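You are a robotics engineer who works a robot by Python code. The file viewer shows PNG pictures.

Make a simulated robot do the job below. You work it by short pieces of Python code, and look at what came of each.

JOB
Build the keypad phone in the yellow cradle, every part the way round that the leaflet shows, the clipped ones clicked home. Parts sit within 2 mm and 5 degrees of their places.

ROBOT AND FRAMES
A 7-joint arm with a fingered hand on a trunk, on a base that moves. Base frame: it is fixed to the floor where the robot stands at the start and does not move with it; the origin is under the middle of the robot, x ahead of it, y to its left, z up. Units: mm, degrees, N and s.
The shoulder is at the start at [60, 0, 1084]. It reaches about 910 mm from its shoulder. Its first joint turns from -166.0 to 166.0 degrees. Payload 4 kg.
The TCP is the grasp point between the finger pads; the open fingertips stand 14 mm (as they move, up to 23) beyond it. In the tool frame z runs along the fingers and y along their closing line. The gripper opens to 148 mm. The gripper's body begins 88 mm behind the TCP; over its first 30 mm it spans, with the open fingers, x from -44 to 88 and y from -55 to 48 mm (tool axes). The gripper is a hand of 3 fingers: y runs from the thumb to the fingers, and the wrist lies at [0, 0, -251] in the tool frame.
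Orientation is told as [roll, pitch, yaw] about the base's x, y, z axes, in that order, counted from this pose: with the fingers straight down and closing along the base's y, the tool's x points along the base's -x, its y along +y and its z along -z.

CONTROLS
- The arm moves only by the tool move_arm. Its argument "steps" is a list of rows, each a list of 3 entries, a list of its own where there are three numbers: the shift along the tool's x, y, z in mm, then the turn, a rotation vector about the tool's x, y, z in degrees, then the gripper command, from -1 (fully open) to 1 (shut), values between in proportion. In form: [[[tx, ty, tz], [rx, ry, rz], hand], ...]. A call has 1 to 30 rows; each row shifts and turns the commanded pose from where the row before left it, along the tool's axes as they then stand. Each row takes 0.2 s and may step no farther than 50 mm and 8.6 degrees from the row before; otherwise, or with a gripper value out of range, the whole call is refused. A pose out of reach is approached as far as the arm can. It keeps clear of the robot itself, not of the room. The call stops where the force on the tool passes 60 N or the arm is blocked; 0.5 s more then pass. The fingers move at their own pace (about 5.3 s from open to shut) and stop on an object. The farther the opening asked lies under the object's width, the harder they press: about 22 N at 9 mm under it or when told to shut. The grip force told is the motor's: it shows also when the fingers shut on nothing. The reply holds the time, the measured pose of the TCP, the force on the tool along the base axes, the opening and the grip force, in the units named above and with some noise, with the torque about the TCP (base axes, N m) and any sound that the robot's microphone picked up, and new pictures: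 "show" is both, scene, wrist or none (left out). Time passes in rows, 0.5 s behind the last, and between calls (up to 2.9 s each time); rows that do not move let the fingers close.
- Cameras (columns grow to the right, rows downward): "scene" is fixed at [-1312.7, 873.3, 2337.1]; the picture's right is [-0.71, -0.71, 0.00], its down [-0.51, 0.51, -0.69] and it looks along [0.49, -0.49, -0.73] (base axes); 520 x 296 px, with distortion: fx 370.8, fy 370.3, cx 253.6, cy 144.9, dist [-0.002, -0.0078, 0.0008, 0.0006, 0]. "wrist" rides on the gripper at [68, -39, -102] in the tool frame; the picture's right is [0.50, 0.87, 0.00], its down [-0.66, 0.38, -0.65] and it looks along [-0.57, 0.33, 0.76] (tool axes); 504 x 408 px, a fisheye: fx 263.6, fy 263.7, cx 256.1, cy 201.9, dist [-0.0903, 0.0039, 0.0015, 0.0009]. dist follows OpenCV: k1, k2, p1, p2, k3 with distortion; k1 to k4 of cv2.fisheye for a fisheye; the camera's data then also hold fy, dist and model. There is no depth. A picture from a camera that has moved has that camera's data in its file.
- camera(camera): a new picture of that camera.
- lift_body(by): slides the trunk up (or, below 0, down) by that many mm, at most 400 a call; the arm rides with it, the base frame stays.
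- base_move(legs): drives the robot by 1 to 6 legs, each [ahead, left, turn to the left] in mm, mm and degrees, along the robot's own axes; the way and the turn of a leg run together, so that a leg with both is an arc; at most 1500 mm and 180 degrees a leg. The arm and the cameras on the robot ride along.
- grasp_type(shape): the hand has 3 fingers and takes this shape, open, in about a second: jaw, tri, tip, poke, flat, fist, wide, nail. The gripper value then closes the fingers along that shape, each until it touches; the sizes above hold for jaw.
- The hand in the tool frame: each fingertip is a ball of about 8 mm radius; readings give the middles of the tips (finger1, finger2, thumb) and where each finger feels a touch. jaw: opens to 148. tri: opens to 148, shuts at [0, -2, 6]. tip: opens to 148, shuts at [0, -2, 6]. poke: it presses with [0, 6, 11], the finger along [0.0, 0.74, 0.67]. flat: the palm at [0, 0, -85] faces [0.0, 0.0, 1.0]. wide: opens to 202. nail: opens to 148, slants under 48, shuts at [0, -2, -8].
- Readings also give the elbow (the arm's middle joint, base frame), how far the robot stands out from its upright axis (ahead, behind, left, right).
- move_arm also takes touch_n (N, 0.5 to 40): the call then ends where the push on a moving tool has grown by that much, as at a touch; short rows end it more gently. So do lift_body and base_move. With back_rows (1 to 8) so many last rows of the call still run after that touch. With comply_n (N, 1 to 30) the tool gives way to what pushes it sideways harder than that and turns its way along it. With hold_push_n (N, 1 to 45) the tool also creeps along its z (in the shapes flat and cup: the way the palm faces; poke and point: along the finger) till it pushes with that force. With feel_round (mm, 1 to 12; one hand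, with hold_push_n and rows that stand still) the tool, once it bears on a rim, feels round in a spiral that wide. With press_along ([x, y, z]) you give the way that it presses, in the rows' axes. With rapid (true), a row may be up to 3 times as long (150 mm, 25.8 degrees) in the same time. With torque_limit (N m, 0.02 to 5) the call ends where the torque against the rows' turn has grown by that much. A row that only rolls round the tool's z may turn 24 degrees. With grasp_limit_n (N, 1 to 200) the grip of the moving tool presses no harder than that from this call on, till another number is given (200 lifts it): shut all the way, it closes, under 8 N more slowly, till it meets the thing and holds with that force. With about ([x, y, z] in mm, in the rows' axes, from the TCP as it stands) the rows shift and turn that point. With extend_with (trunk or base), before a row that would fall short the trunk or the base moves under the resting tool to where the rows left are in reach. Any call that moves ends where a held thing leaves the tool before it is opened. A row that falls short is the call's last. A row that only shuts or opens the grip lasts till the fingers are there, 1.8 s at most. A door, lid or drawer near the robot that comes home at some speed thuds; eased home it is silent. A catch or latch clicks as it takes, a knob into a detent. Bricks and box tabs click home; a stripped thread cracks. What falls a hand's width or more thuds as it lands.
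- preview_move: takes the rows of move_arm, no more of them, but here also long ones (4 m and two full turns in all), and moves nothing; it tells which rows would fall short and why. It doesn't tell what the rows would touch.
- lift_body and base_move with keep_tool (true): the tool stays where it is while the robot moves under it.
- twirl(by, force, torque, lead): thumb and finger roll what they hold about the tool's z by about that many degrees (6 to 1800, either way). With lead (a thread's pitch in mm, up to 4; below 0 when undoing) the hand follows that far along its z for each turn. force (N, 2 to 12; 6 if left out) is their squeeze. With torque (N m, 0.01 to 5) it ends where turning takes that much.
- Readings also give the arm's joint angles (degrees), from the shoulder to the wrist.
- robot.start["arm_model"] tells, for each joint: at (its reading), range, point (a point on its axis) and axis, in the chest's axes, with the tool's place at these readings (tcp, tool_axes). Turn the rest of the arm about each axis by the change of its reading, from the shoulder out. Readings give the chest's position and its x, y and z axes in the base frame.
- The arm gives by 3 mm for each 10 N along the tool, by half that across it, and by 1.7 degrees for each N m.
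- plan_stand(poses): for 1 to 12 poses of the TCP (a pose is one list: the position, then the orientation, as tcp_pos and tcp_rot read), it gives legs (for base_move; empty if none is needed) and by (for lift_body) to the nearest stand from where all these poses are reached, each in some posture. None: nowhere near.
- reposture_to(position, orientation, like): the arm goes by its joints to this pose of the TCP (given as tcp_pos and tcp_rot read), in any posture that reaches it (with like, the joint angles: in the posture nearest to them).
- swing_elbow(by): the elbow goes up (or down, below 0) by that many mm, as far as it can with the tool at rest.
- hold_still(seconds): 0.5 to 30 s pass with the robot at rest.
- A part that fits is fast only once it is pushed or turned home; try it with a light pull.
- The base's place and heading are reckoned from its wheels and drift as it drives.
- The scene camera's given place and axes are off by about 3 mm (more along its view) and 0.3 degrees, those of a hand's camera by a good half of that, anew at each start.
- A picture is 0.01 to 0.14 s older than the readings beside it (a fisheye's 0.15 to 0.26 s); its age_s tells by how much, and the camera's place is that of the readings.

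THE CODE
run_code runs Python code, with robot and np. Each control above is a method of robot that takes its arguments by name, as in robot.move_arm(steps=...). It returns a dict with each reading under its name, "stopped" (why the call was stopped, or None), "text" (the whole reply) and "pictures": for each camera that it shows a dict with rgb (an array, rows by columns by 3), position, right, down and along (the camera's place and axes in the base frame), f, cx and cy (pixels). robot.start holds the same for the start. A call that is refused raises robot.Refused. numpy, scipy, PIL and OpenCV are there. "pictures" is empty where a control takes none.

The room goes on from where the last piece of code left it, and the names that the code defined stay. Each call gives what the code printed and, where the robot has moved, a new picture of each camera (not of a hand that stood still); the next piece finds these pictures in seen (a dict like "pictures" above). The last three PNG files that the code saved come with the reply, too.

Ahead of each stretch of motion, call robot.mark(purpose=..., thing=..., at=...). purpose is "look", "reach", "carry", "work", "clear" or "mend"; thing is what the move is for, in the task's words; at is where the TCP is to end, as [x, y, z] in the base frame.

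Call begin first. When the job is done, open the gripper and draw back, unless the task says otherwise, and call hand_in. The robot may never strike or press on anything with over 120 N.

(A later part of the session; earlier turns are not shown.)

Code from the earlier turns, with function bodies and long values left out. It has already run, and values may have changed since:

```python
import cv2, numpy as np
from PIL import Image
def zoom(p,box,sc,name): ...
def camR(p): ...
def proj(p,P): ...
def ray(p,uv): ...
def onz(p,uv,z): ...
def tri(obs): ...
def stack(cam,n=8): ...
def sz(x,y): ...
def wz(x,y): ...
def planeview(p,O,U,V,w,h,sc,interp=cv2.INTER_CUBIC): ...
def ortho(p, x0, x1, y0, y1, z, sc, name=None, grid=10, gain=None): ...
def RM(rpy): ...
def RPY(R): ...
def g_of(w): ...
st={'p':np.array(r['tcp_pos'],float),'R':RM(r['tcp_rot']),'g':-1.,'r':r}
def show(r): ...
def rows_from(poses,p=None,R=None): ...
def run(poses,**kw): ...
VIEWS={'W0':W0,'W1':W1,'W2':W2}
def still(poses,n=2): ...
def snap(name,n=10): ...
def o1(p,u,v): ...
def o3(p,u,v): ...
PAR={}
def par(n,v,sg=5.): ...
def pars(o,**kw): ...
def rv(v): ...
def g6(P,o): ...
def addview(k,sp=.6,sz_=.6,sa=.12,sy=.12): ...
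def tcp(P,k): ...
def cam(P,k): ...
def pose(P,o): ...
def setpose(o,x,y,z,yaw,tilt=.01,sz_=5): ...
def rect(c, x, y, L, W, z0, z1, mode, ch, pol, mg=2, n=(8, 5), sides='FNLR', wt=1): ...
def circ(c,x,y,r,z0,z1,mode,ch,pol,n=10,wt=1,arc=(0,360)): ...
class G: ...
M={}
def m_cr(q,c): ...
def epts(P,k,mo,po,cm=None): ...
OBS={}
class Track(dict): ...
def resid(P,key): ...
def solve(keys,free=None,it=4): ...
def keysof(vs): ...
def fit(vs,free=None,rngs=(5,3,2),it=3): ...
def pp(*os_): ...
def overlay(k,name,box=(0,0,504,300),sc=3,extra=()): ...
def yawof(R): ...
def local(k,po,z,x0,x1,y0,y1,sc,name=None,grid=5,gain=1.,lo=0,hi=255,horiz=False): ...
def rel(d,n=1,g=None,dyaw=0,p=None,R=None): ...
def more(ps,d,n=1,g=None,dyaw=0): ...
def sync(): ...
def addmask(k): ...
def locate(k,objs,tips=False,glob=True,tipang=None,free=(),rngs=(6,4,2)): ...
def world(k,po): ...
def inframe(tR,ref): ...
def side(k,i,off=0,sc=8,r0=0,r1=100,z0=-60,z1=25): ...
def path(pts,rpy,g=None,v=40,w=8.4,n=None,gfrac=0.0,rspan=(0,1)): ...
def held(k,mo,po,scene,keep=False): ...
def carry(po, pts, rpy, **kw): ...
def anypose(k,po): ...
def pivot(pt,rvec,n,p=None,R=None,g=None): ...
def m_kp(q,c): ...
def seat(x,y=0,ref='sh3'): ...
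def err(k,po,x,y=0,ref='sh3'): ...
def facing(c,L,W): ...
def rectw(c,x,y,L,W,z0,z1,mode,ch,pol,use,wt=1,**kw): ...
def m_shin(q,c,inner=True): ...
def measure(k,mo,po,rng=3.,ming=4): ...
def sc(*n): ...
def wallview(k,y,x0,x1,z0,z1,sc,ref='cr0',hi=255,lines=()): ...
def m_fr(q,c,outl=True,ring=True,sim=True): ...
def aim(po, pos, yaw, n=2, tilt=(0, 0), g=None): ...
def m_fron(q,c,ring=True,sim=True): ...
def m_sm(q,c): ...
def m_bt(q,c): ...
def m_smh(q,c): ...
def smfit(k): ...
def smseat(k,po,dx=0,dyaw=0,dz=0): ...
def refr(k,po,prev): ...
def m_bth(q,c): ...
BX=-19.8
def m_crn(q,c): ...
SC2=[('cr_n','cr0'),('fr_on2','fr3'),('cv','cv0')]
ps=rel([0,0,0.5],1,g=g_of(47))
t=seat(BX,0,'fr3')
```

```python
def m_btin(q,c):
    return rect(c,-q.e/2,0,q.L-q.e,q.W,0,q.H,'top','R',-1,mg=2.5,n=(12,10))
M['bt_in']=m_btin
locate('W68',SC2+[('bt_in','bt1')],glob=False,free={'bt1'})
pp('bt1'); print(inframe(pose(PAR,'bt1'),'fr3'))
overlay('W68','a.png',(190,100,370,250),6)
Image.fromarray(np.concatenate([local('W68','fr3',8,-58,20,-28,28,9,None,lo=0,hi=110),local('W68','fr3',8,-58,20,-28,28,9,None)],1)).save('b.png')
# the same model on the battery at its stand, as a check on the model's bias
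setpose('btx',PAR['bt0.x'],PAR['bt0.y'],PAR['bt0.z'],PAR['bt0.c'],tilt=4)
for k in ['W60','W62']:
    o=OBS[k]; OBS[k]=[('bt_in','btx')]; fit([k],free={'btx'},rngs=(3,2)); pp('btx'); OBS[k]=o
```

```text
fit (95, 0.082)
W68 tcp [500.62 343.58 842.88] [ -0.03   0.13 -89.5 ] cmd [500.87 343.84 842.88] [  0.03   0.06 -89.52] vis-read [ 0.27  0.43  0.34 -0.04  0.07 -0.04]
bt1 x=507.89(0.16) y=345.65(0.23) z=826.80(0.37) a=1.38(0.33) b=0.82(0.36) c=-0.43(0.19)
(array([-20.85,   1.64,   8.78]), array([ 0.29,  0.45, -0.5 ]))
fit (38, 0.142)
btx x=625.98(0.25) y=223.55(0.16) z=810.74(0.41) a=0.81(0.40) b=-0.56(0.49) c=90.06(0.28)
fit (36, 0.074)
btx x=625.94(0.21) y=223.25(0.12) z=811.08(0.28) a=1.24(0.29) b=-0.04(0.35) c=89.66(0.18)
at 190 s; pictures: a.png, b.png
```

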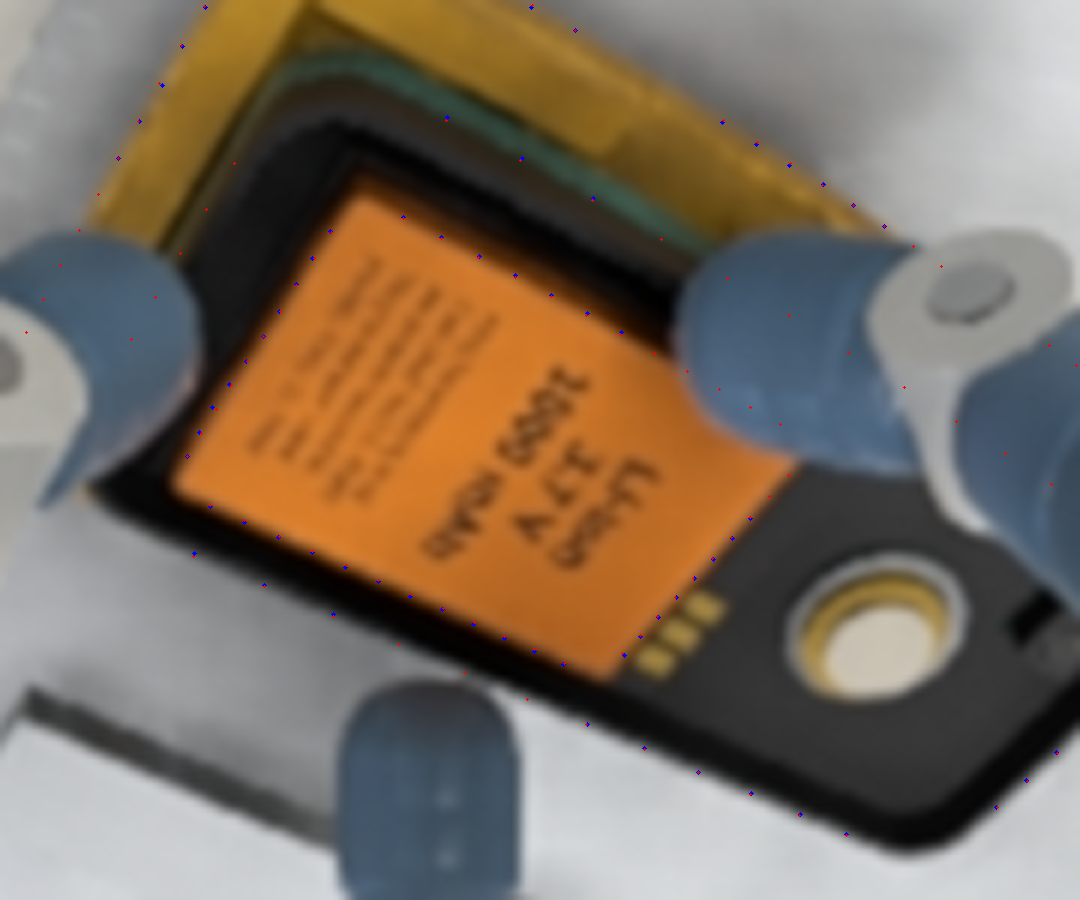

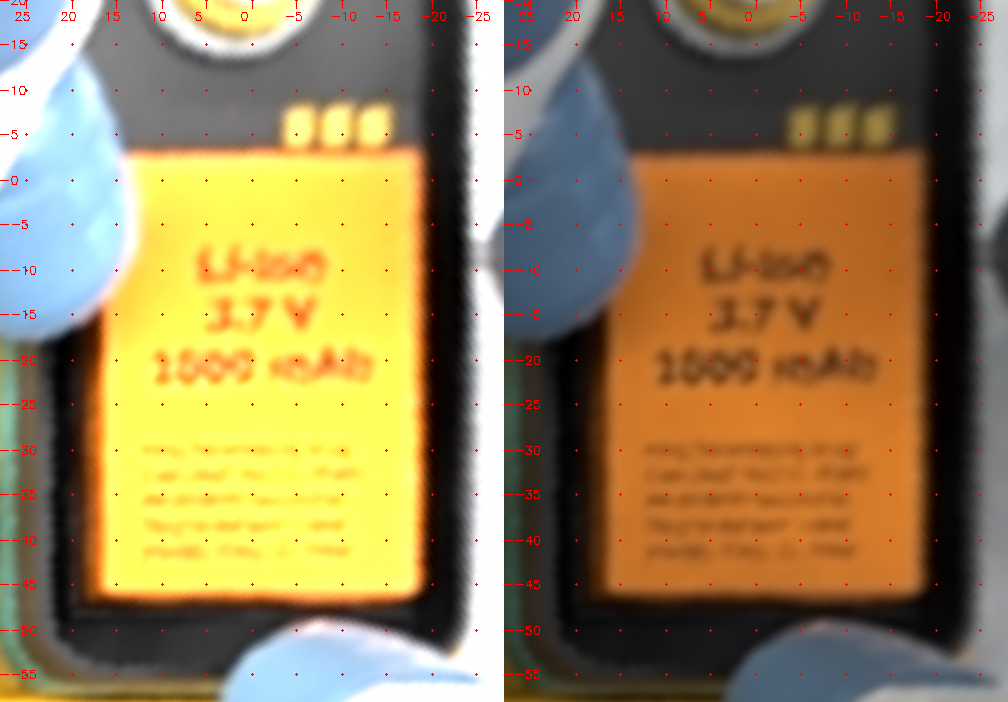

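```python
t=seat(BX,0,'fr3')
robot.mark(purpose='work',thing='battery',at=[float(t[0]),float(t[1]),841.5])
ps=path([[st['p'][0],t[1],850],[t[0],t[1],850],[t[0],t[1],847]],[0,0,-90],g=g_of(10),n=7,gfrac=.15)
r=run(still(ps,2),grasp_limit_n=200)
ps=rel([0,0,-7],7)
r=run(ps,touch_n=2.5)
snap('W69'); locate('W69',SC2,glob=False)
overlay('W69','a.png',(120,60,420,340),4,extra=[('bt_in','bt1')])
```

```text
time_s: 191.4 | tcp_pos: [508.0, 343.0, 847.2] | tcp_rot: [0.0, 0.2, -89.4] | wrist_force: [0.0, -0.4, 0.8] | mean force: [0.11, -0.14, -0.26] | wrist_torque: [0.01, 0.02, 0.01] | width: 10.7 | grip_force: 0.0 | fingertips: [[10.8, 5.9, 6.1], [-11.3, 5.7, 4.7], [-0.3, -13.3, 6.5]] | joint angles: [-7.5, 35.8, -5.1, 107.8, 5.4, 36.5, -1.7] | joints allow a turn about the tool's z of: [220.0, -220.0]
time_s: 193.3 | tcp_pos: [508.7, 343.8, 843.9] | tcp_rot: [0.0, 0.2, -89.4] | wrist_force: [0.4, -0.6, 1.5] | wrist_torque: [-0.04, 0.0, -0.01] | width: 10.2 | grip_force: 0.0 | fingertips: [[10.7, 7.3, 6.2], [-11.2, 7.5, 6.9], [-0.3, -13.3, 6.5]] | touch: [-, [-11.0, 4.2, 15.4], -] | joint angles: [-7.4, 36.4, -5.0, 107.7, 5.4, 36.0, -1.8] | joints allow a turn about the tool's z of: [220.0, -220.0] | heard: snap | stopped in row 7: the force on the tool changed by as much as was asked; the commanded pose now lies on the row's line, as far along as the tool got
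fit (57, 0.103)
W69 tcp [509.61 344.18 842.71] [ -0.     0.05 -89.57] cmd [508.7 343.8 843.9] [  0.    0.2 -89.4] vis-read [ 0.81  0.21 -0.49 -0.1   0.02 -0.06]
at 193 s; pictures: scene, wrist, a.png
```

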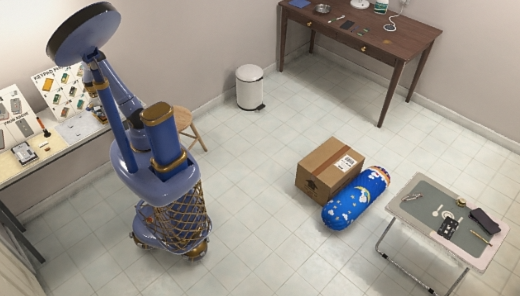

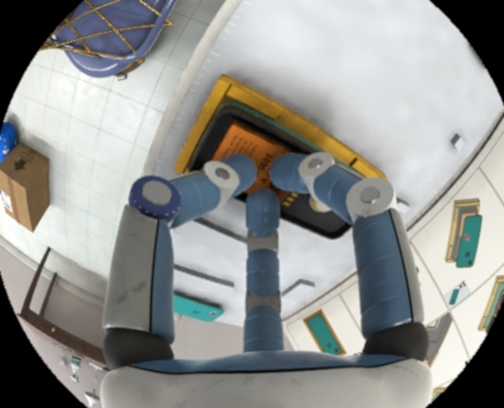

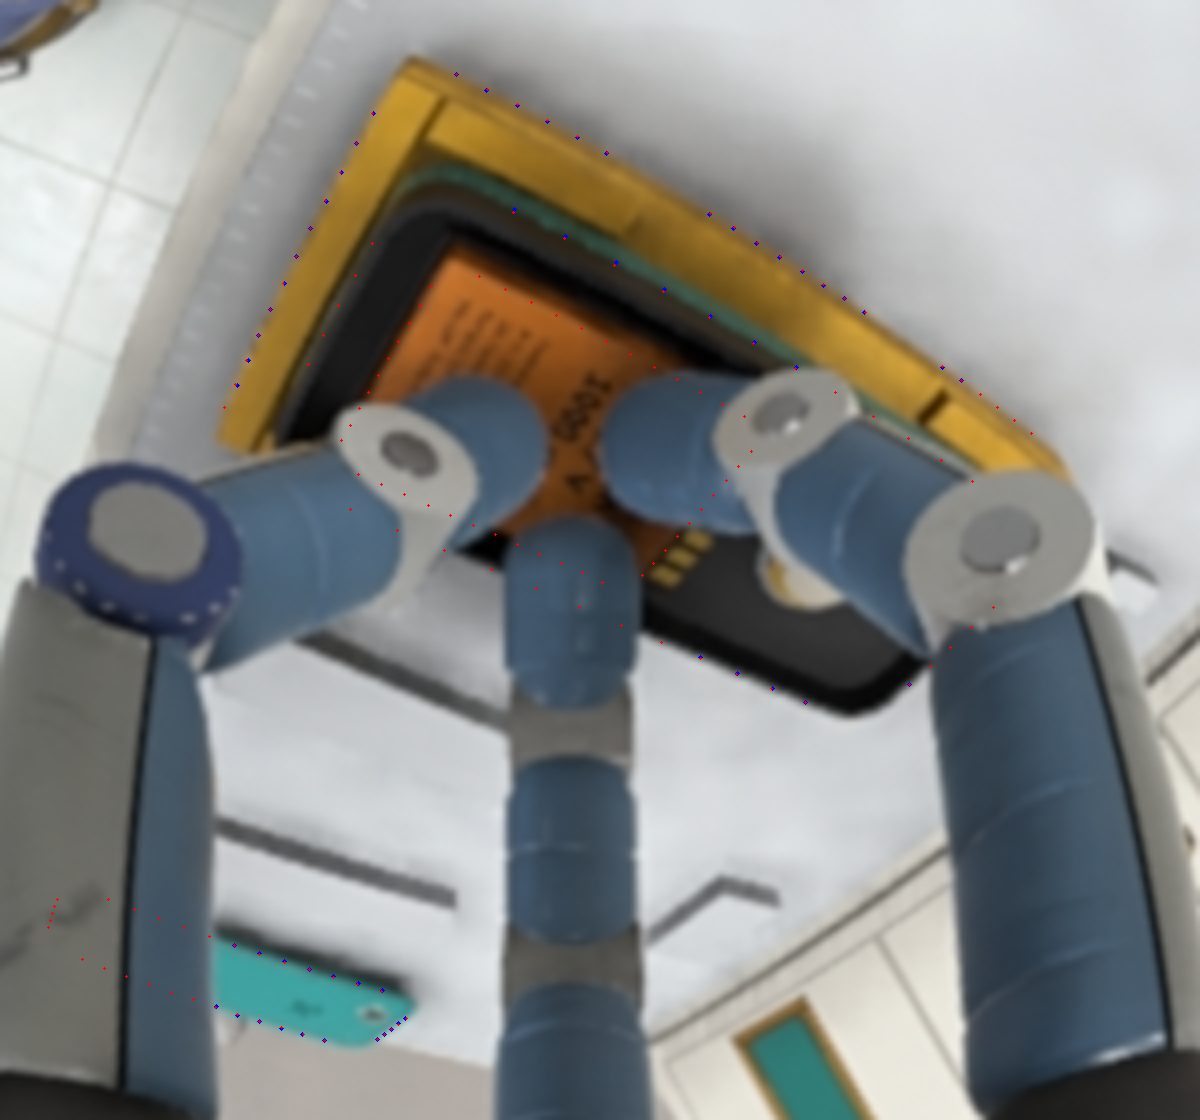

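```python
ps=rel([0,0,-6],4)
r=run(ps,touch_n=11)
snap('W70'); locate('W70',SC2,glob=False)
overlay('W70','a.png',(120,60,420,340),4,extra=[('bt_in','bt1')])
```

```text
time_s: 194.8 | tcp_pos: [508.8, 344.0, 843.7] | tcp_rot: [0.0, 0.2, -89.4] | wrist_force: [0.1, -0.5, 2.0] | wrist_torque: [-0.02, 0.01, 0.01] | width: 10.6 | grip_force: 0.1 | fingertips: [[12.4, 7.4, 5.9], [-11.8, 5.0, 5.4], [-0.3, -13.3, 6.5]] | touch: [-, [-11.2, 6.0, 14.5], [-1.2, -13.9, 15.1]] | joint angles: [-7.5, 36.4, -5.0, 107.7, 5.4, 36.1, -1.7] | joints allow a turn about the tool's z of: [220.0, -220.0] | stopped in row 4: the force on the tool changed by as much as was asked; the commanded pose now lies on the row's line, as far along as the tool got
fit (59, 0.091)
W70 tcp [509.7  344.37 842.69] [ -0.01   0.06 -89.59] cmd [508.8 344.  843.7] [  0.    0.2 -89.4] vis-read [ 0.81  0.2  -0.36 -0.09  0.02 -0.08]
at 195 s; pictures: scene, wrist, a.png
```

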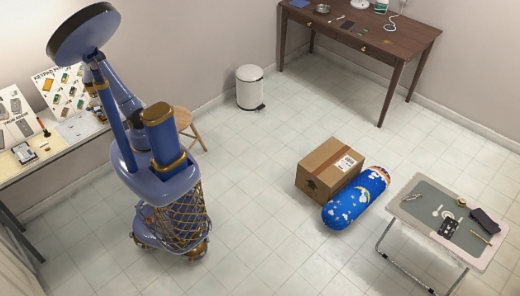

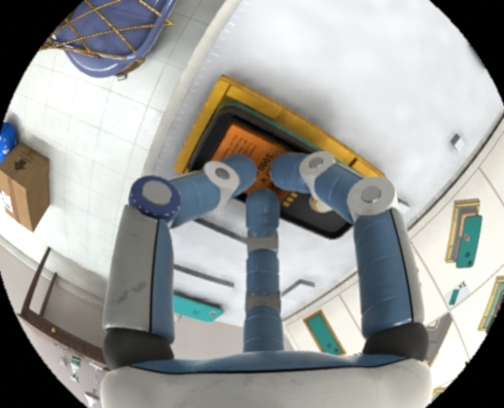

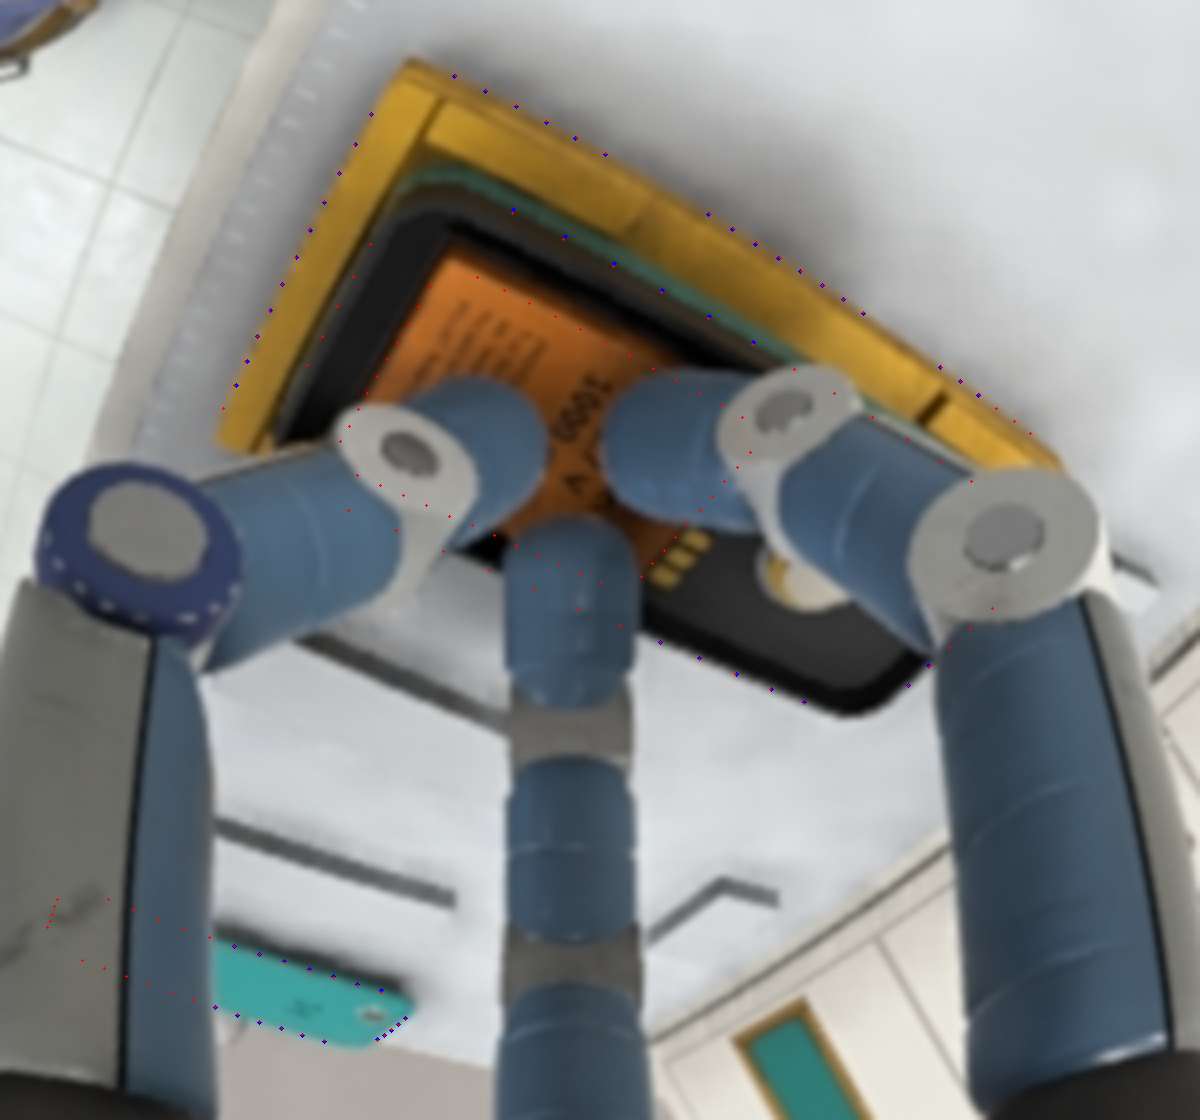

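```python
robot.mark(purpose='clear',thing='battery',at=[503,322,858])
ps=path([[st['p'][0],st['p'][1],856],[503,322,858]],[0,0,-90],g=g_of(72),n=6,gfrac=.2)
r=run(ps)
robot.mark(purpose='reach',thing='back cover',at=[494.6,125.2,810])
r=robot.grasp_type(shape='nail'); st['r']=r; st['g']=-1; show(r)
snap('W71'); 
t=seat(BX,0,'fr3'); setpose('bt2',t[0],t[1],824.5,0,tilt=4)
locate('W71',SC2+[('bt_in','bt2')],glob=False,free={'bt2'})
pp('bt2'); print(inframe(pose(PAR,'bt2'),'fr3'))
overlay('W71','a.png',(140,30,440,300),4)
Image.fromarray(np.concatenate([local('W71','fr3',9.3,-60,60,-28,28,8,None,lo=0,hi=110),local('W71','fr3',9.3,-60,60,-28,28,8,None)],1)).save('b.png')
```

```text
time_s: 196.4 | tcp_pos: [503.5, 321.6, 858.9] | tcp_rot: [-0.2, -0.2, -90.0] | wrist_force: [0.2, -0.8, 0.6] | wrist_torque: [0.02, 0.01, 0.03] | width: 71.5 | grip_force: 0.0 | fingertips: [[37.6, 21.5, 6.2], [-38.3, 22.2, 6.2], [0.3, -43.9, 5.4]] | joint angles: [-5.3, 33.8, -5.6, 108.9, 4.9, 37.8, -3.6] | joints allow a turn about the tool's z of: [220.0, -220.0]
time_s: 197.3 | tcp_pos: [503.5, 321.8, 858.8] | tcp_rot: [-0.2, -0.2, -89.9] | wrist_force: [-0.7, -0.7, 0.1] | wrist_torque: [-0.01, 0.0, -0.01] | width: 142.6 | grip_force: 0.1 | fingertips: [[69.8, 40.9, 5.7], [-70.0, 41.6, 5.9], [0.6, -81.2, 7.1]] | joint angles: [-5.3, 33.8, -5.7, 108.8, 4.9, 37.8, -3.6]
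fit (103, 0.079)
W71 tcp [503.29 321.62 858.4 ] [ -0.31  -0.28 -90.01] cmd [503. 322. 858.] [  0.   0. -90.] vis-read [ 0.51 -0.37 -0.58 -0.08  0.08 -0.03]
bt2 x=508.38(0.13) y=345.00(0.14) z=825.35(0.35) a=1.09(0.41) b=0.38(0.42) c=0.03(0.16)
(array([-20.36,   0.96,   7.35]), array([-0.01,  0.01, -0.03]))
at 197 s; pictures: scene, wrist, a.png, b.png
```

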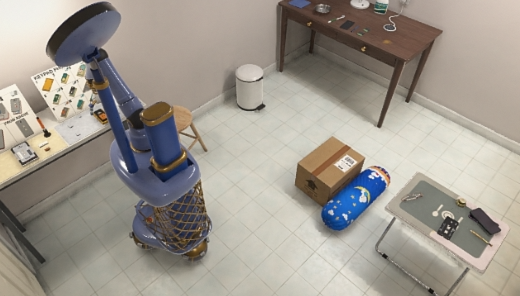

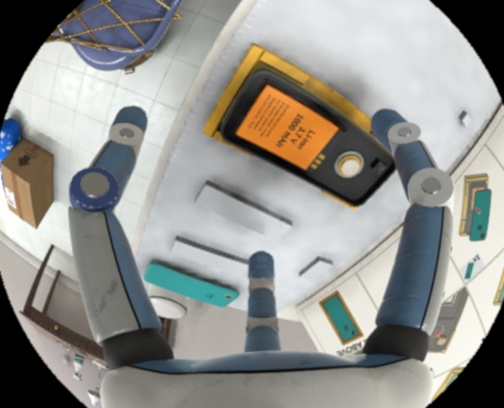

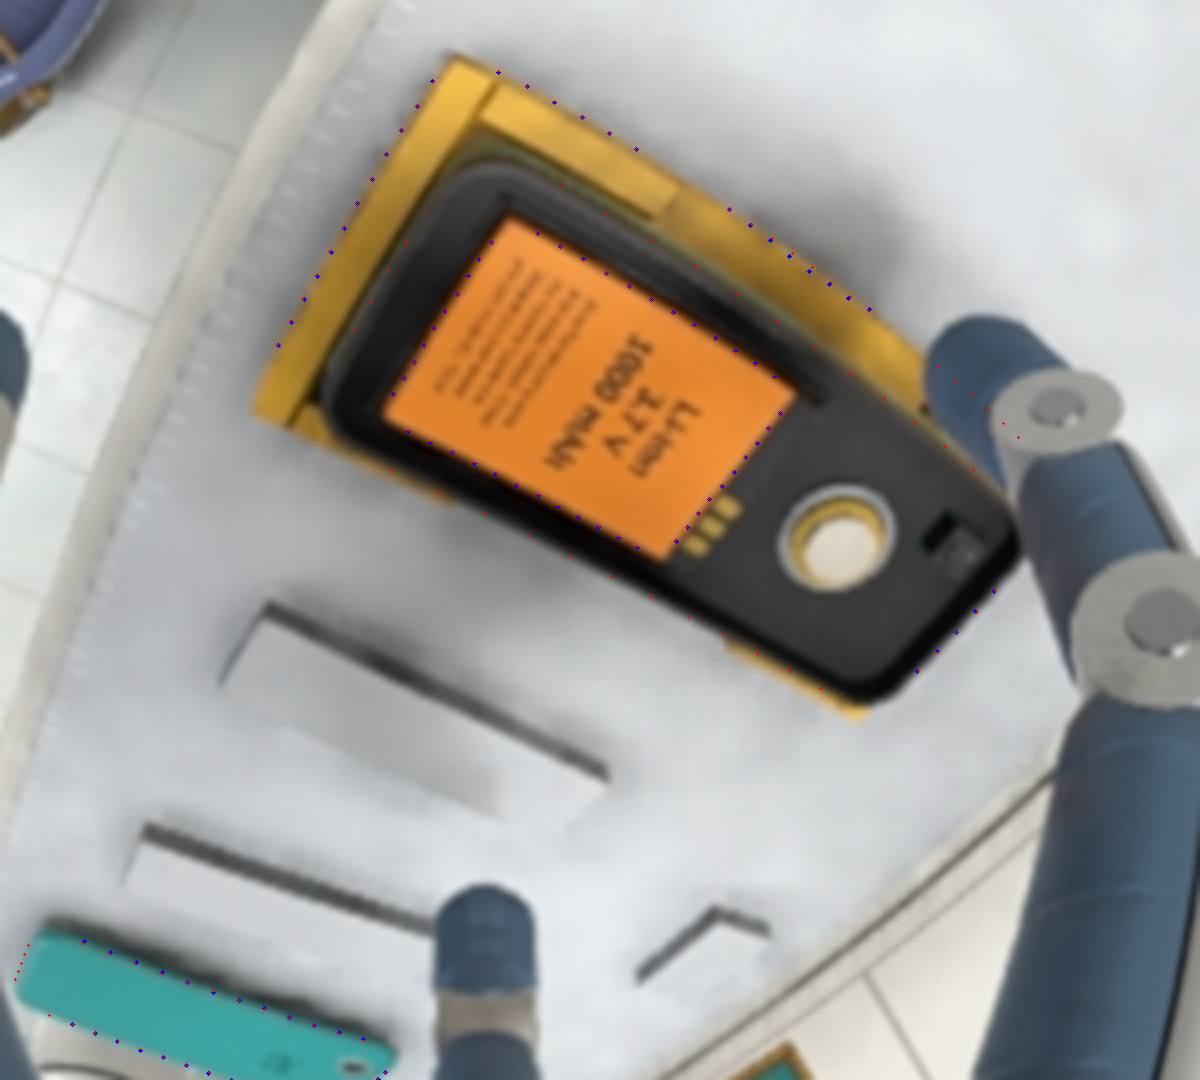

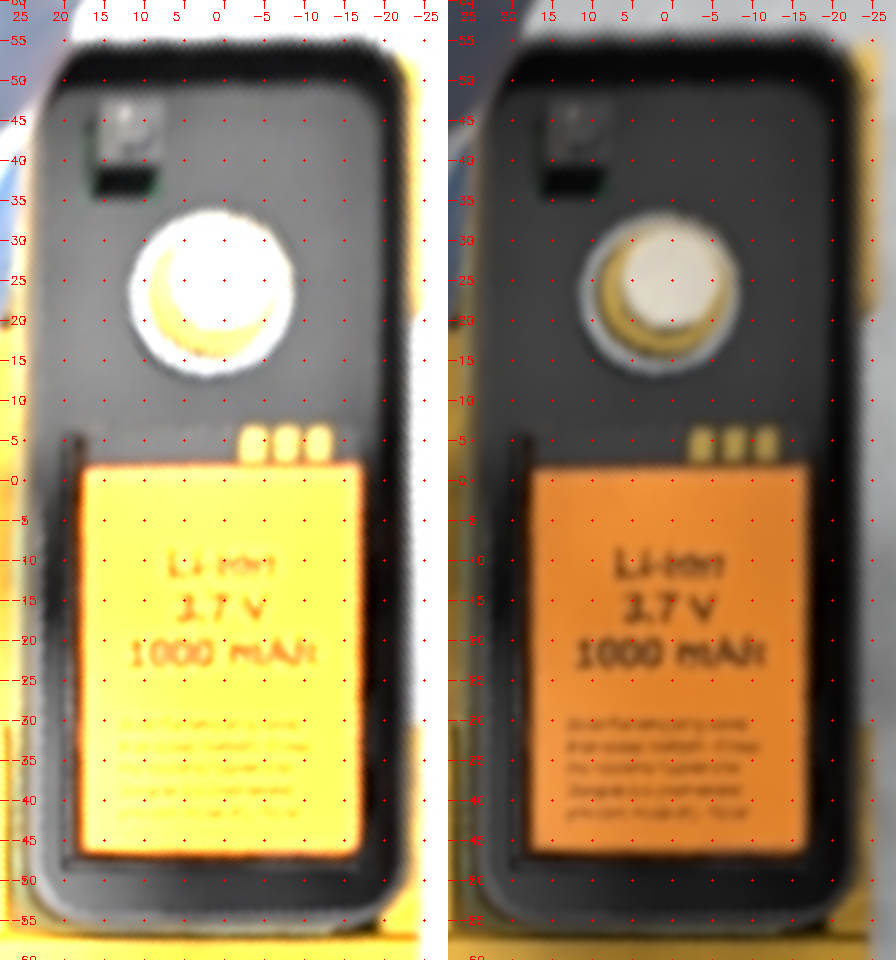

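```python
def leaf(k,y0=480,y1=150,s0=0,s1=300,scl=3.2):
    cm=cam(PAR,k); u=np.array([.54,0,1.]); u/=np.linalg.norm(u)
    ys=np.arange(y0,y1,-1/scl); ss=np.arange(s1,s0,-1/scl)
    Y,S=np.meshgrid(ys,ss); P=np.array([666,0,803.])+S[...,None]*u+Y[...,None]*np.array([0,1.,0])
    uv=proj(cm,P.reshape(-1,3)).reshape(Y.shape+(2,)).astype(np.float32)
    return cv2.remap(VIEWS[k]['rgb'],uv[...,0],uv[...,1],cv2.INTER_CUBIC)
th=[]
for k in ['W0','W1','W2','W3','W4','W5']:
    th.append(VIEWS[k]['rgb'])
Image.fromarray(np.vstack([np.hstack(th[:3]),np.hstack(th[3:])])).save('a.png')
Image.fromarray(np.hstack([leaf('W71',560,150,0,200,3)])).save('b.png')
```

```text
at 197 s; pictures: a.png, b.png
```

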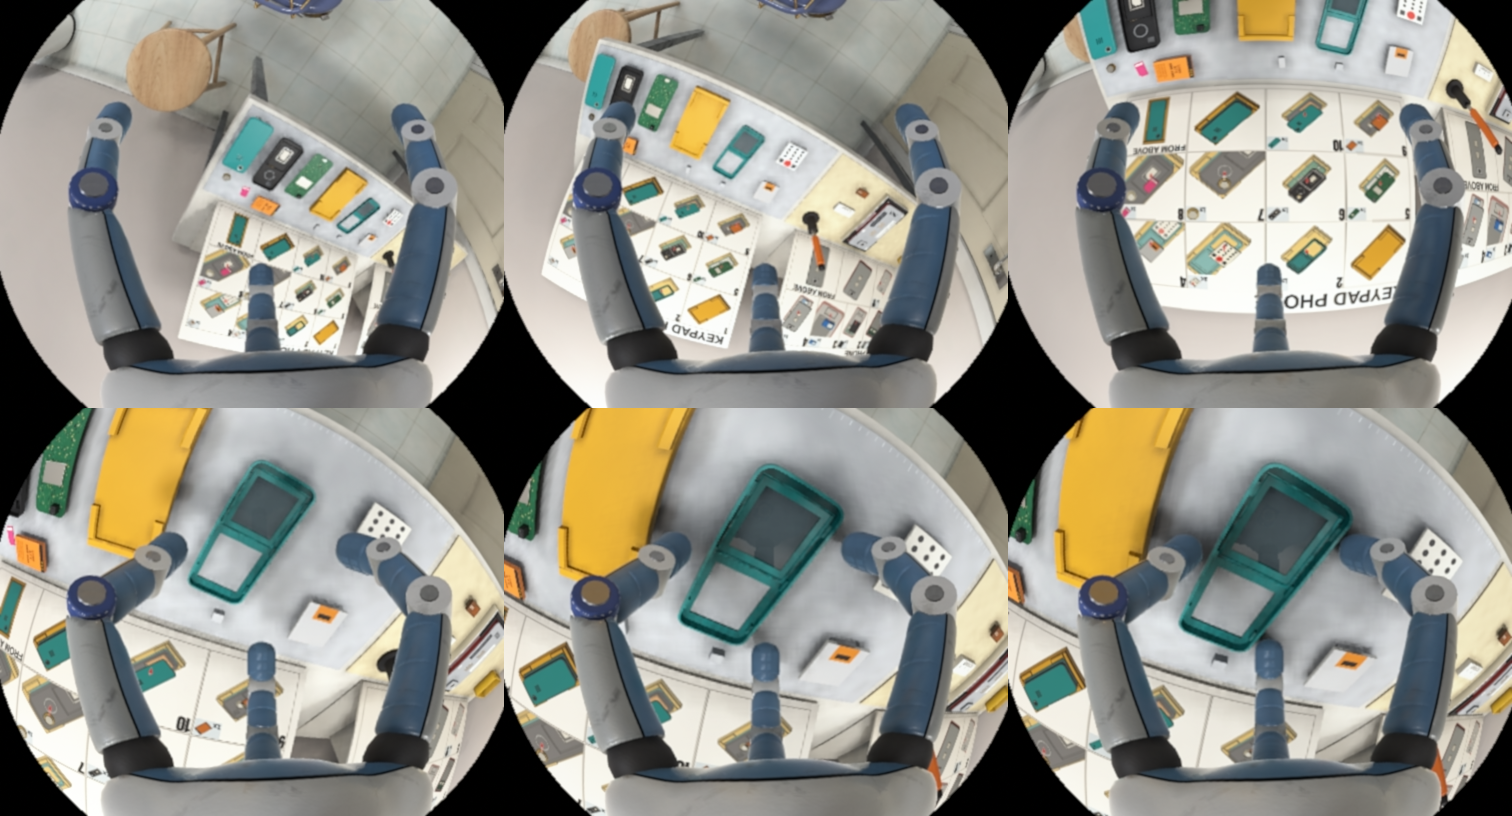

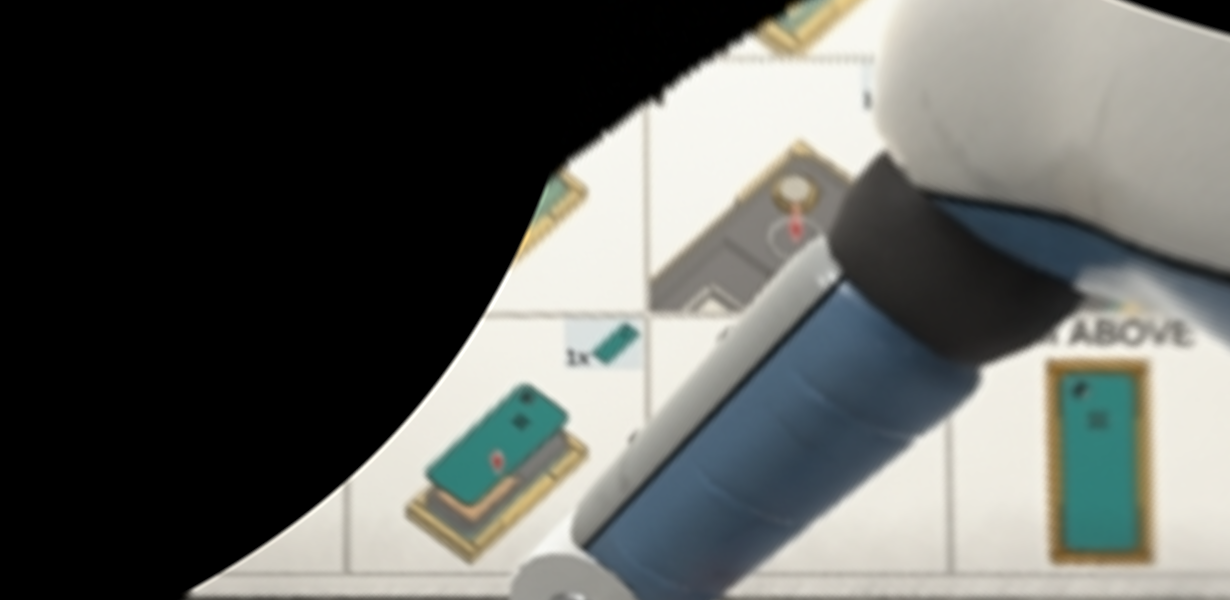

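```python
ims=[]
for k in ['W2','W13','W14','W15','W19','W20','W21','W22']:
    try: ims.append(leaf(k,550,440,5,100,3.4))
    except Exception as e: print(k,e)
while len(ims)<8: ims.append(ims[0]*0)
Image.fromarray(np.vstack([np.hstack(ims[:4]),np.hstack(ims[4:])])).save('a.png')
```

```text
at 197 s; pictures: a.png
```

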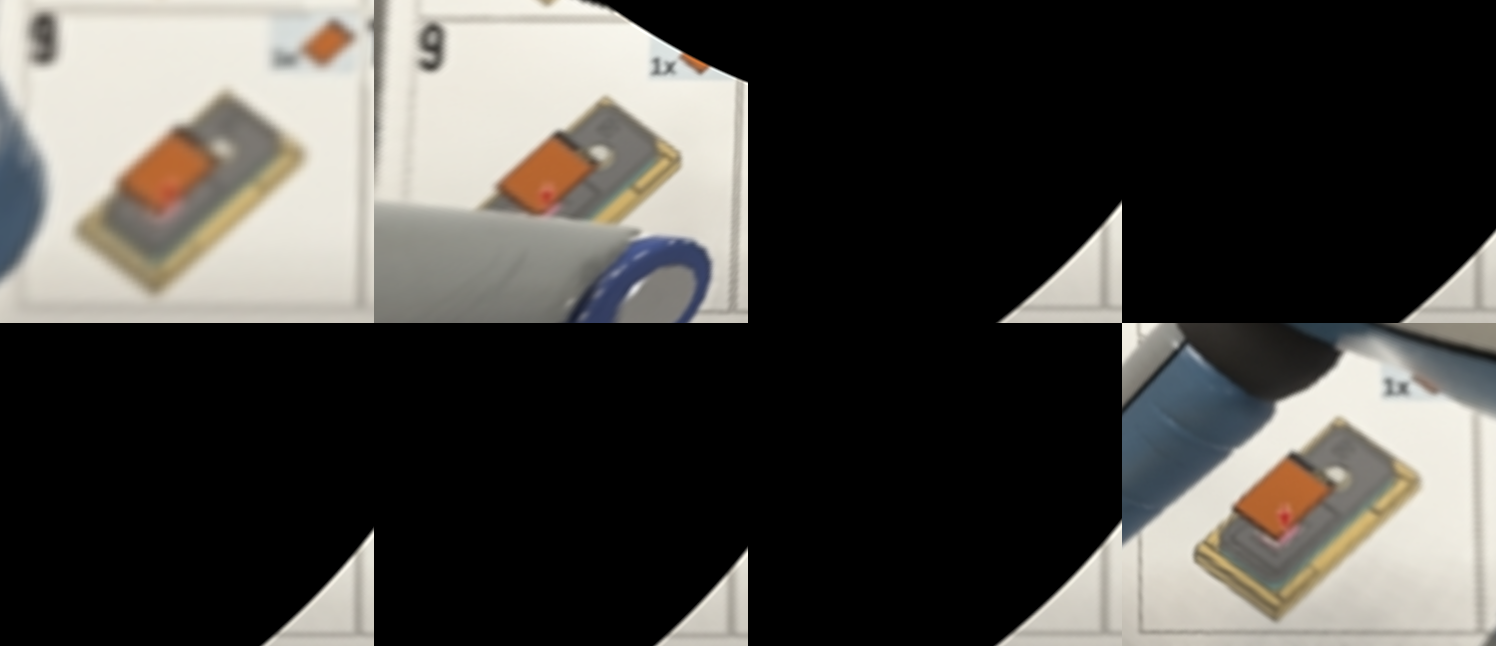

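```python
for k in ['W%d'%i for i in range(28,42)]:
    r=VIEWS[k]['r']
    try: t=tcp(PAR,k)[0]
    except: t=None
    print(k,r.get('time_s'),t,'w',r['width'],'F',r['grip_force'],r['wrist_force'],'\n    tips',r['fingertips'],'touch',r.get('touch'))
for n in ['h_bd','h_fr','bd0','fr1']: pp(n)
print({k:round(float(PAR[k]),2) for k in PAR if k.startswith('cv.') or k.startswith('bd.')})
```

```text
W28 76.1 [496.16 261.38 822.53] w 56.1 F 0.1 [-0.1, 0.2, -0.3] 
    tips [[30.6, 18.4, -3.3], [-31.1, 18.0, -2.8], [0.2, -36.3, -3.6]] touch None
W29 79.6 [493.37 261.49 804.83] w 50.0 F 3.7 [0.1, 1.1, 8.4] 
    tips [[29.2, 16.0, -7.3], [-28.4, 16.0, -6.5], [-0.2, -32.1, -5.7]] touch [[22.0, 15.7, -6.1], [-22.6, 16.1, -6.4], [0.9, -28.4, 1.9]]
W30 81.5 [494.78 261.99 816.44] w 47.6 F 0.1 [0.7, -0.3, -0.4] 
    tips [[26.9, 14.3, -8.3], [-26.5, 16.2, -8.0], [0.4, -31.2, -7.9]] touch [[22.5, 17.3, -0.8], [-22.1, 17.0, -1.3], None]
W31 82.1 [494.5  261.9  818.09] w 48.2 F 0.0 [-0.4, 0.1, 0.4] 
    tips [[26.8, 15.9, -7.1], [-26.7, 15.8, -7.7], [0.4, -31.2, -7.9]] touch None
W32 87.6 [494.7  261.48 818.21] w 47.9 F 0.1 [0.5, -1.1, 0.1] 
    tips [[27.1, 15.6, -7.3], [-26.8, 15.1, -8.6], [0.4, -31.2, -7.9]] touch None
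W33 91.1 [499.6  344.34 827.32] w 47.9 F 0.0 [0.2, -0.3, -0.2] 
    tips [[27.1, 15.6, -7.3], [-26.8, 15.1, -8.6], [0.4, -31.2, -7.9]] touch None
W34 93.7 [497.57 346.07 820.16] w 47.6 F 0.1 [-0.3, -1.4, 1.8] 
    tips [[27.1, 15.6, -7.3], [-26.8, 15.1, -8.6], [0.4, -31.2, -7.9]] touch [[22.6, 13.8, -1.5], [-23.0, 14.6, 0.0], None]
W35 95.4 [497.65 345.26 830.52] w 56.6 F 0.1 [-0.6, -0.6, -0.4] 
    tips [[30.8, 18.1, -3.6], [-31.6, 17.6, -3.0], [-0.3, -36.2, -3.5]] touch None
W36 102.9 [499.93 193.87 830.28] w 60.8 F 0.0 [0.7, 0.2, -0.7] 
    tips [[32.8, 19.2, 0.2], [-34.0, 19.7, -0.8], [0.2, -39.2, 0.2]] touch None
W37 105.6 [501.83 191.56 811.49] w 56.0 F 4.3 [-0.1, 0.6, -0.8] 
    tips [[29.1, 17.5, -3.1], [-30.1, 16.9, -4.4], [0.2, -34.6, -2.8]] touch [[23.5, 17.2, -3.2], [-23.3, 17.7, -4.2], [-0.3, -27.7, -3.4]]
W38 108.7 [499.65 345.12 828.33] w 56.2 F 5.0 [-0.8, 0.7, 0.0] 
    tips [[29.1, 17.5, -3.1], [-30.3, 16.7, -2.3], [0.0, -33.8, -2.9]] touch [[23.8, 17.0, -2.8], [-24.0, 17.5, -2.5], [1.4, -28.0, -3.3]]
W39 110.7 [500.84 345.88 824.34] w 56.2 F 4.8 [-0.4, 0.3, 0.2] 
    tips [[30.3, 18.6, -3.3], [-30.3, 17.6, -3.6], [0.0, -33.8, -2.9]] touch [[24.2, 17.5, -3.5], [-24.3, 17.4, -3.0], [1.8, -28.8, 0.3]]
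W40 111.8 [499.99 345.72 824.02] w 56.2 F 4.2 [0.0, 0.0, 0.5] 
    tips [[30.9, 17.6, -3.2], [-30.3, 17.6, -3.6], [0.0, -33.8, -2.9]] touch [[23.9, 18.1, -3.0], [-23.5, 18.5, -2.6], [1.1, -26.8, -3.4]]
W41 113.7 [499.49 345.29 838.71] w 61.1 F 0.0 [0.2, -0.1, 0.1] 
    tips [[32.6, 19.4, -1.4], [-33.6, 18.9, -0.3], [0.2, -38.1, 0.3]] touch None
h_bd x=0.36(0.24) y=29.84(0.24) z=-0.58(0.35) a=0.35(0.25) b=3.86(0.21) c=90.61(0.18)
h_fr x=1.14(0.27) y=28.22(0.25) z=-4.51(0.40) a=2.33(0.33) b=1.08(0.23) c=90.28(0.20)
bd0 x=523.79(0.20) y=259.34(0.22) z=808.90(0.26) a=-0.00(0.01) b=-0.00(0.01) c=-3.30(0.10)
fr1 x=529.23(0.25) y=190.63(0.27) z=807.77(0.28) a=0.00(0.01) b=0.00(0.01) c=-0.67(0.11)
{'bd.L': 107.43, 'bd.W': 43.56, 'bd.t': 0.87, 'bd.sx': 13.84, 'bd.sy': 0.05, 'bd.sL': 20.26, 'bd.sW': 28.02, 'bd.sz': 2.08, 'cv.L': 111.33, 'cv.W': 47.49, 'cv.H': 0.66, 'bd.ux': -48.94, 'bd.uy': -0.23, 'bd.uL': 5.1, 'bd.uW': 8.23, 'bd.uz': 1.58}
at 197 s; pictures: none, as the robot has not moved
```

```python
tg=seat(-26.7,0,'cv0'); yaw=PAR['cv0.c']-90
robot.mark(purpose='reach',thing='back cover',at=[float(tg[0]),float(tg[1]),809])
ps=path([[tg[0],tg[1]+30,866],[tg[0],tg[1],860],[tg[0],tg[1],827]],[0,0,yaw],g=g_of(61),n=15)
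r=run(still(ps,3))
snap('W72'); locate('W72',[('cv','cv0')],glob=True)
pp('cv0'); print({k:round(float(PAR[k]),2) for k in PAR if k.startswith('cv.')})
overlay('W72','a.png',(140,60,440,300),4)
```

```text
time_s: 201.1 | tcp_pos: [493.9, 124.3, 824.4] | tcp_rot: [0.1, 0.2, -91.2] | wrist_force: [0.3, 1.0, 1.1] | mean force: [0.3, 0.05, -0.29] | wrist_torque: [-0.01, 0.0, 0.02] | width: 60.1 | grip_force: 0.0 | fingertips: [[32.4, 18.8, 0.1], [-32.9, 20.0, -1.5], [0.2, -38.6, -0.1]] | joint angles: [19.9, 41.7, -5.1, 101.3, 6.0, 37.2, -27.7] | joints allow a turn about the tool's z of: [240.0, -190.0]
fit (24, 0.038)
fit (5646, 0.098)
W72 tcp [494.15 125.12 824.28] [  0.05   0.19 -91.21] cmd [496.29 125.19 827.  ] [  0.     0.   -91.07] vis-read [-0.08  0.05 -0.16 -0.01  0.01  0.  ]
cv0 x=522.89(0.27) y=124.73(0.28) z=809.58(0.23) a=-0.00(0.01) b=0.00(0.01) c=-1.06(0.11)
{'cv.L': 111.26, 'cv.W': 47.4, 'cv.H': 0.86}
at 201 s; pictures: scene, wrist, a.png
```

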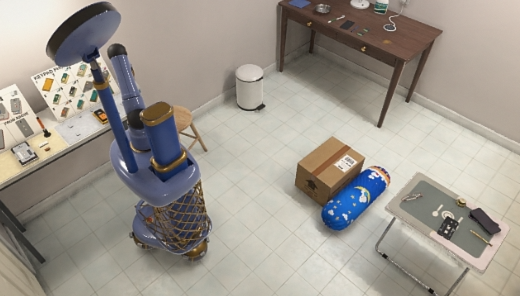

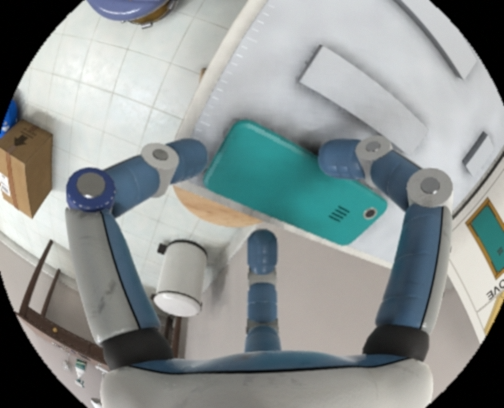

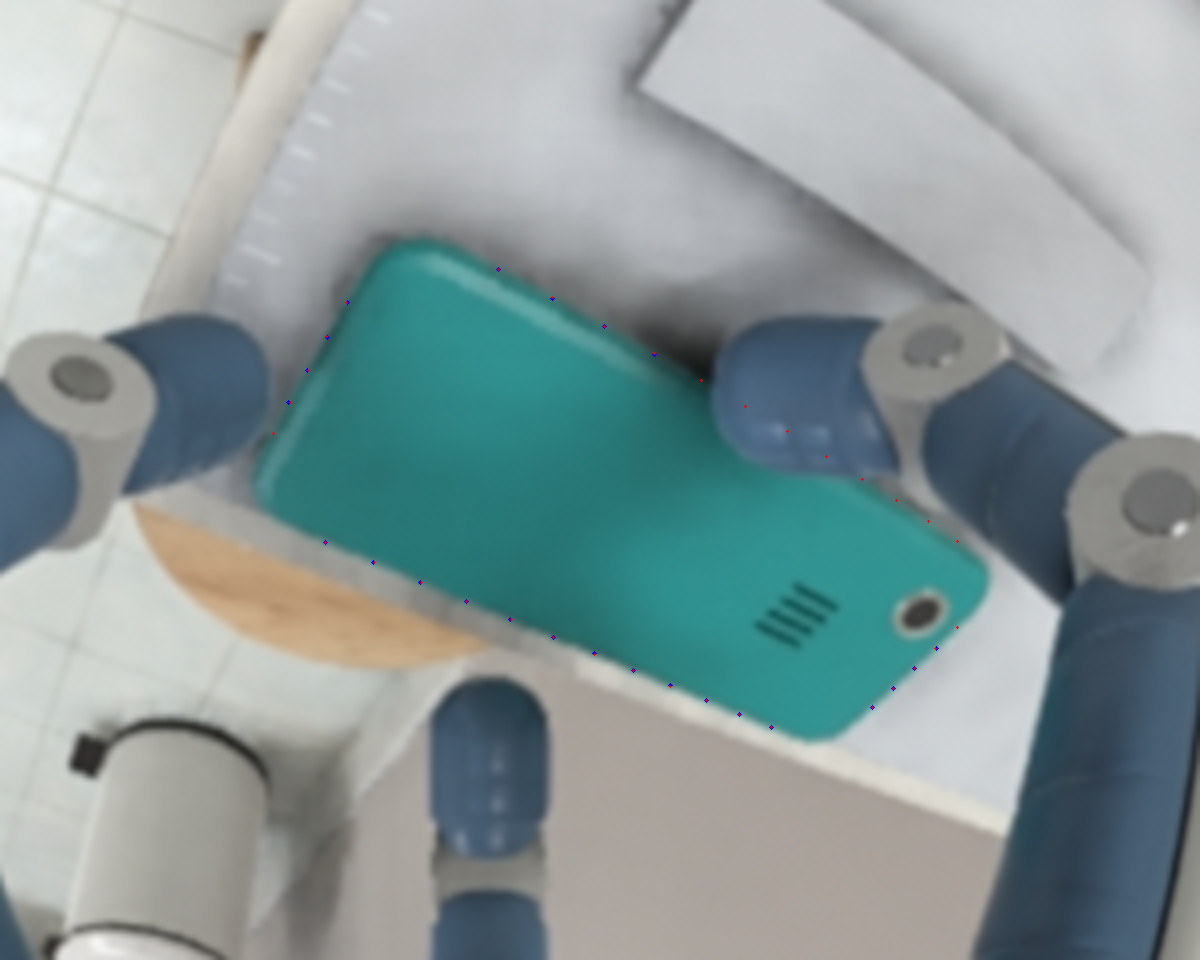

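```python
ks=['W72','W36','W37','W43','W48','W60']
for z in (1.0,2.5):
    ims=[local(k,'cv0',z,10,60,-28,28,5,None) for k in ks]
    Image.fromarray(np.vstack([np.hstack(ims[:3]),np.hstack(ims[3:])])).save('a.png' if z==1 else 'b.png')
# dark centroid of grille and lens in each view
t0,Rc=pose(PAR,'cv0')
for nm,(x0,x1,y0,y1) in dict(grille=(18,36,-9,9)).items():
    A=[];b=[]
    for k in ks:
        cm=cam(PAR,k); xs=np.arange(x0,x1,.2); ys=np.arange(y0,y1,.2); X,Y=np.meshgrid(xs,ys); P=np.stack([X,Y,X*0+1.5],-1).reshape(-1,3)
        uv=proj(cm,P@Rc.T+t0).astype(np.float32).reshape(X.shape+(2,))
        if uv[...,1].min()<0: print(k,'out'); continue
        im=cv2.remap(cm['f32'],uv[...,0],uv[...,1],cv2.INTER_CUBIC)[...,1]
        w=np.clip(np.percentile(im,60)*.9-im,0,None); c=np.array([(w*X).sum(),(w*Y).sum(),1.5*w.sum()])/w.sum()
        o=Rc.T@(cm['position']-t0); d=(c-o)/np.linalg.norm(c-o); Pm=np.eye(3)-np.outer(d,d); A.append(Pm); b.append(Pm@o); print(k,c,o)
    print(nm,np.linalg.lstsq(np.vstack(A),np.hstack(b),rcond=None)[0])
zoom(VIEWS['W37'],(110,240,310,360),6,'c.png')
```

```text
W72 [26.97 -1.19  1.5 ] [-71.41  66.63 114.71]
W36 [23.35  0.31  1.5 ] [-66.53 134.89 121.3 ]
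W37 [23.55 -5.51  1.5 ] [-65.68 132.84 101.85]
W43 [26.43 -0.27  1.5 ] [  2.71  -4.73 108.48]
W48 out
W60 out
grille [24.05 -0.65  3.04]
at 201 s; pictures: a.png, b.png, c.png
```

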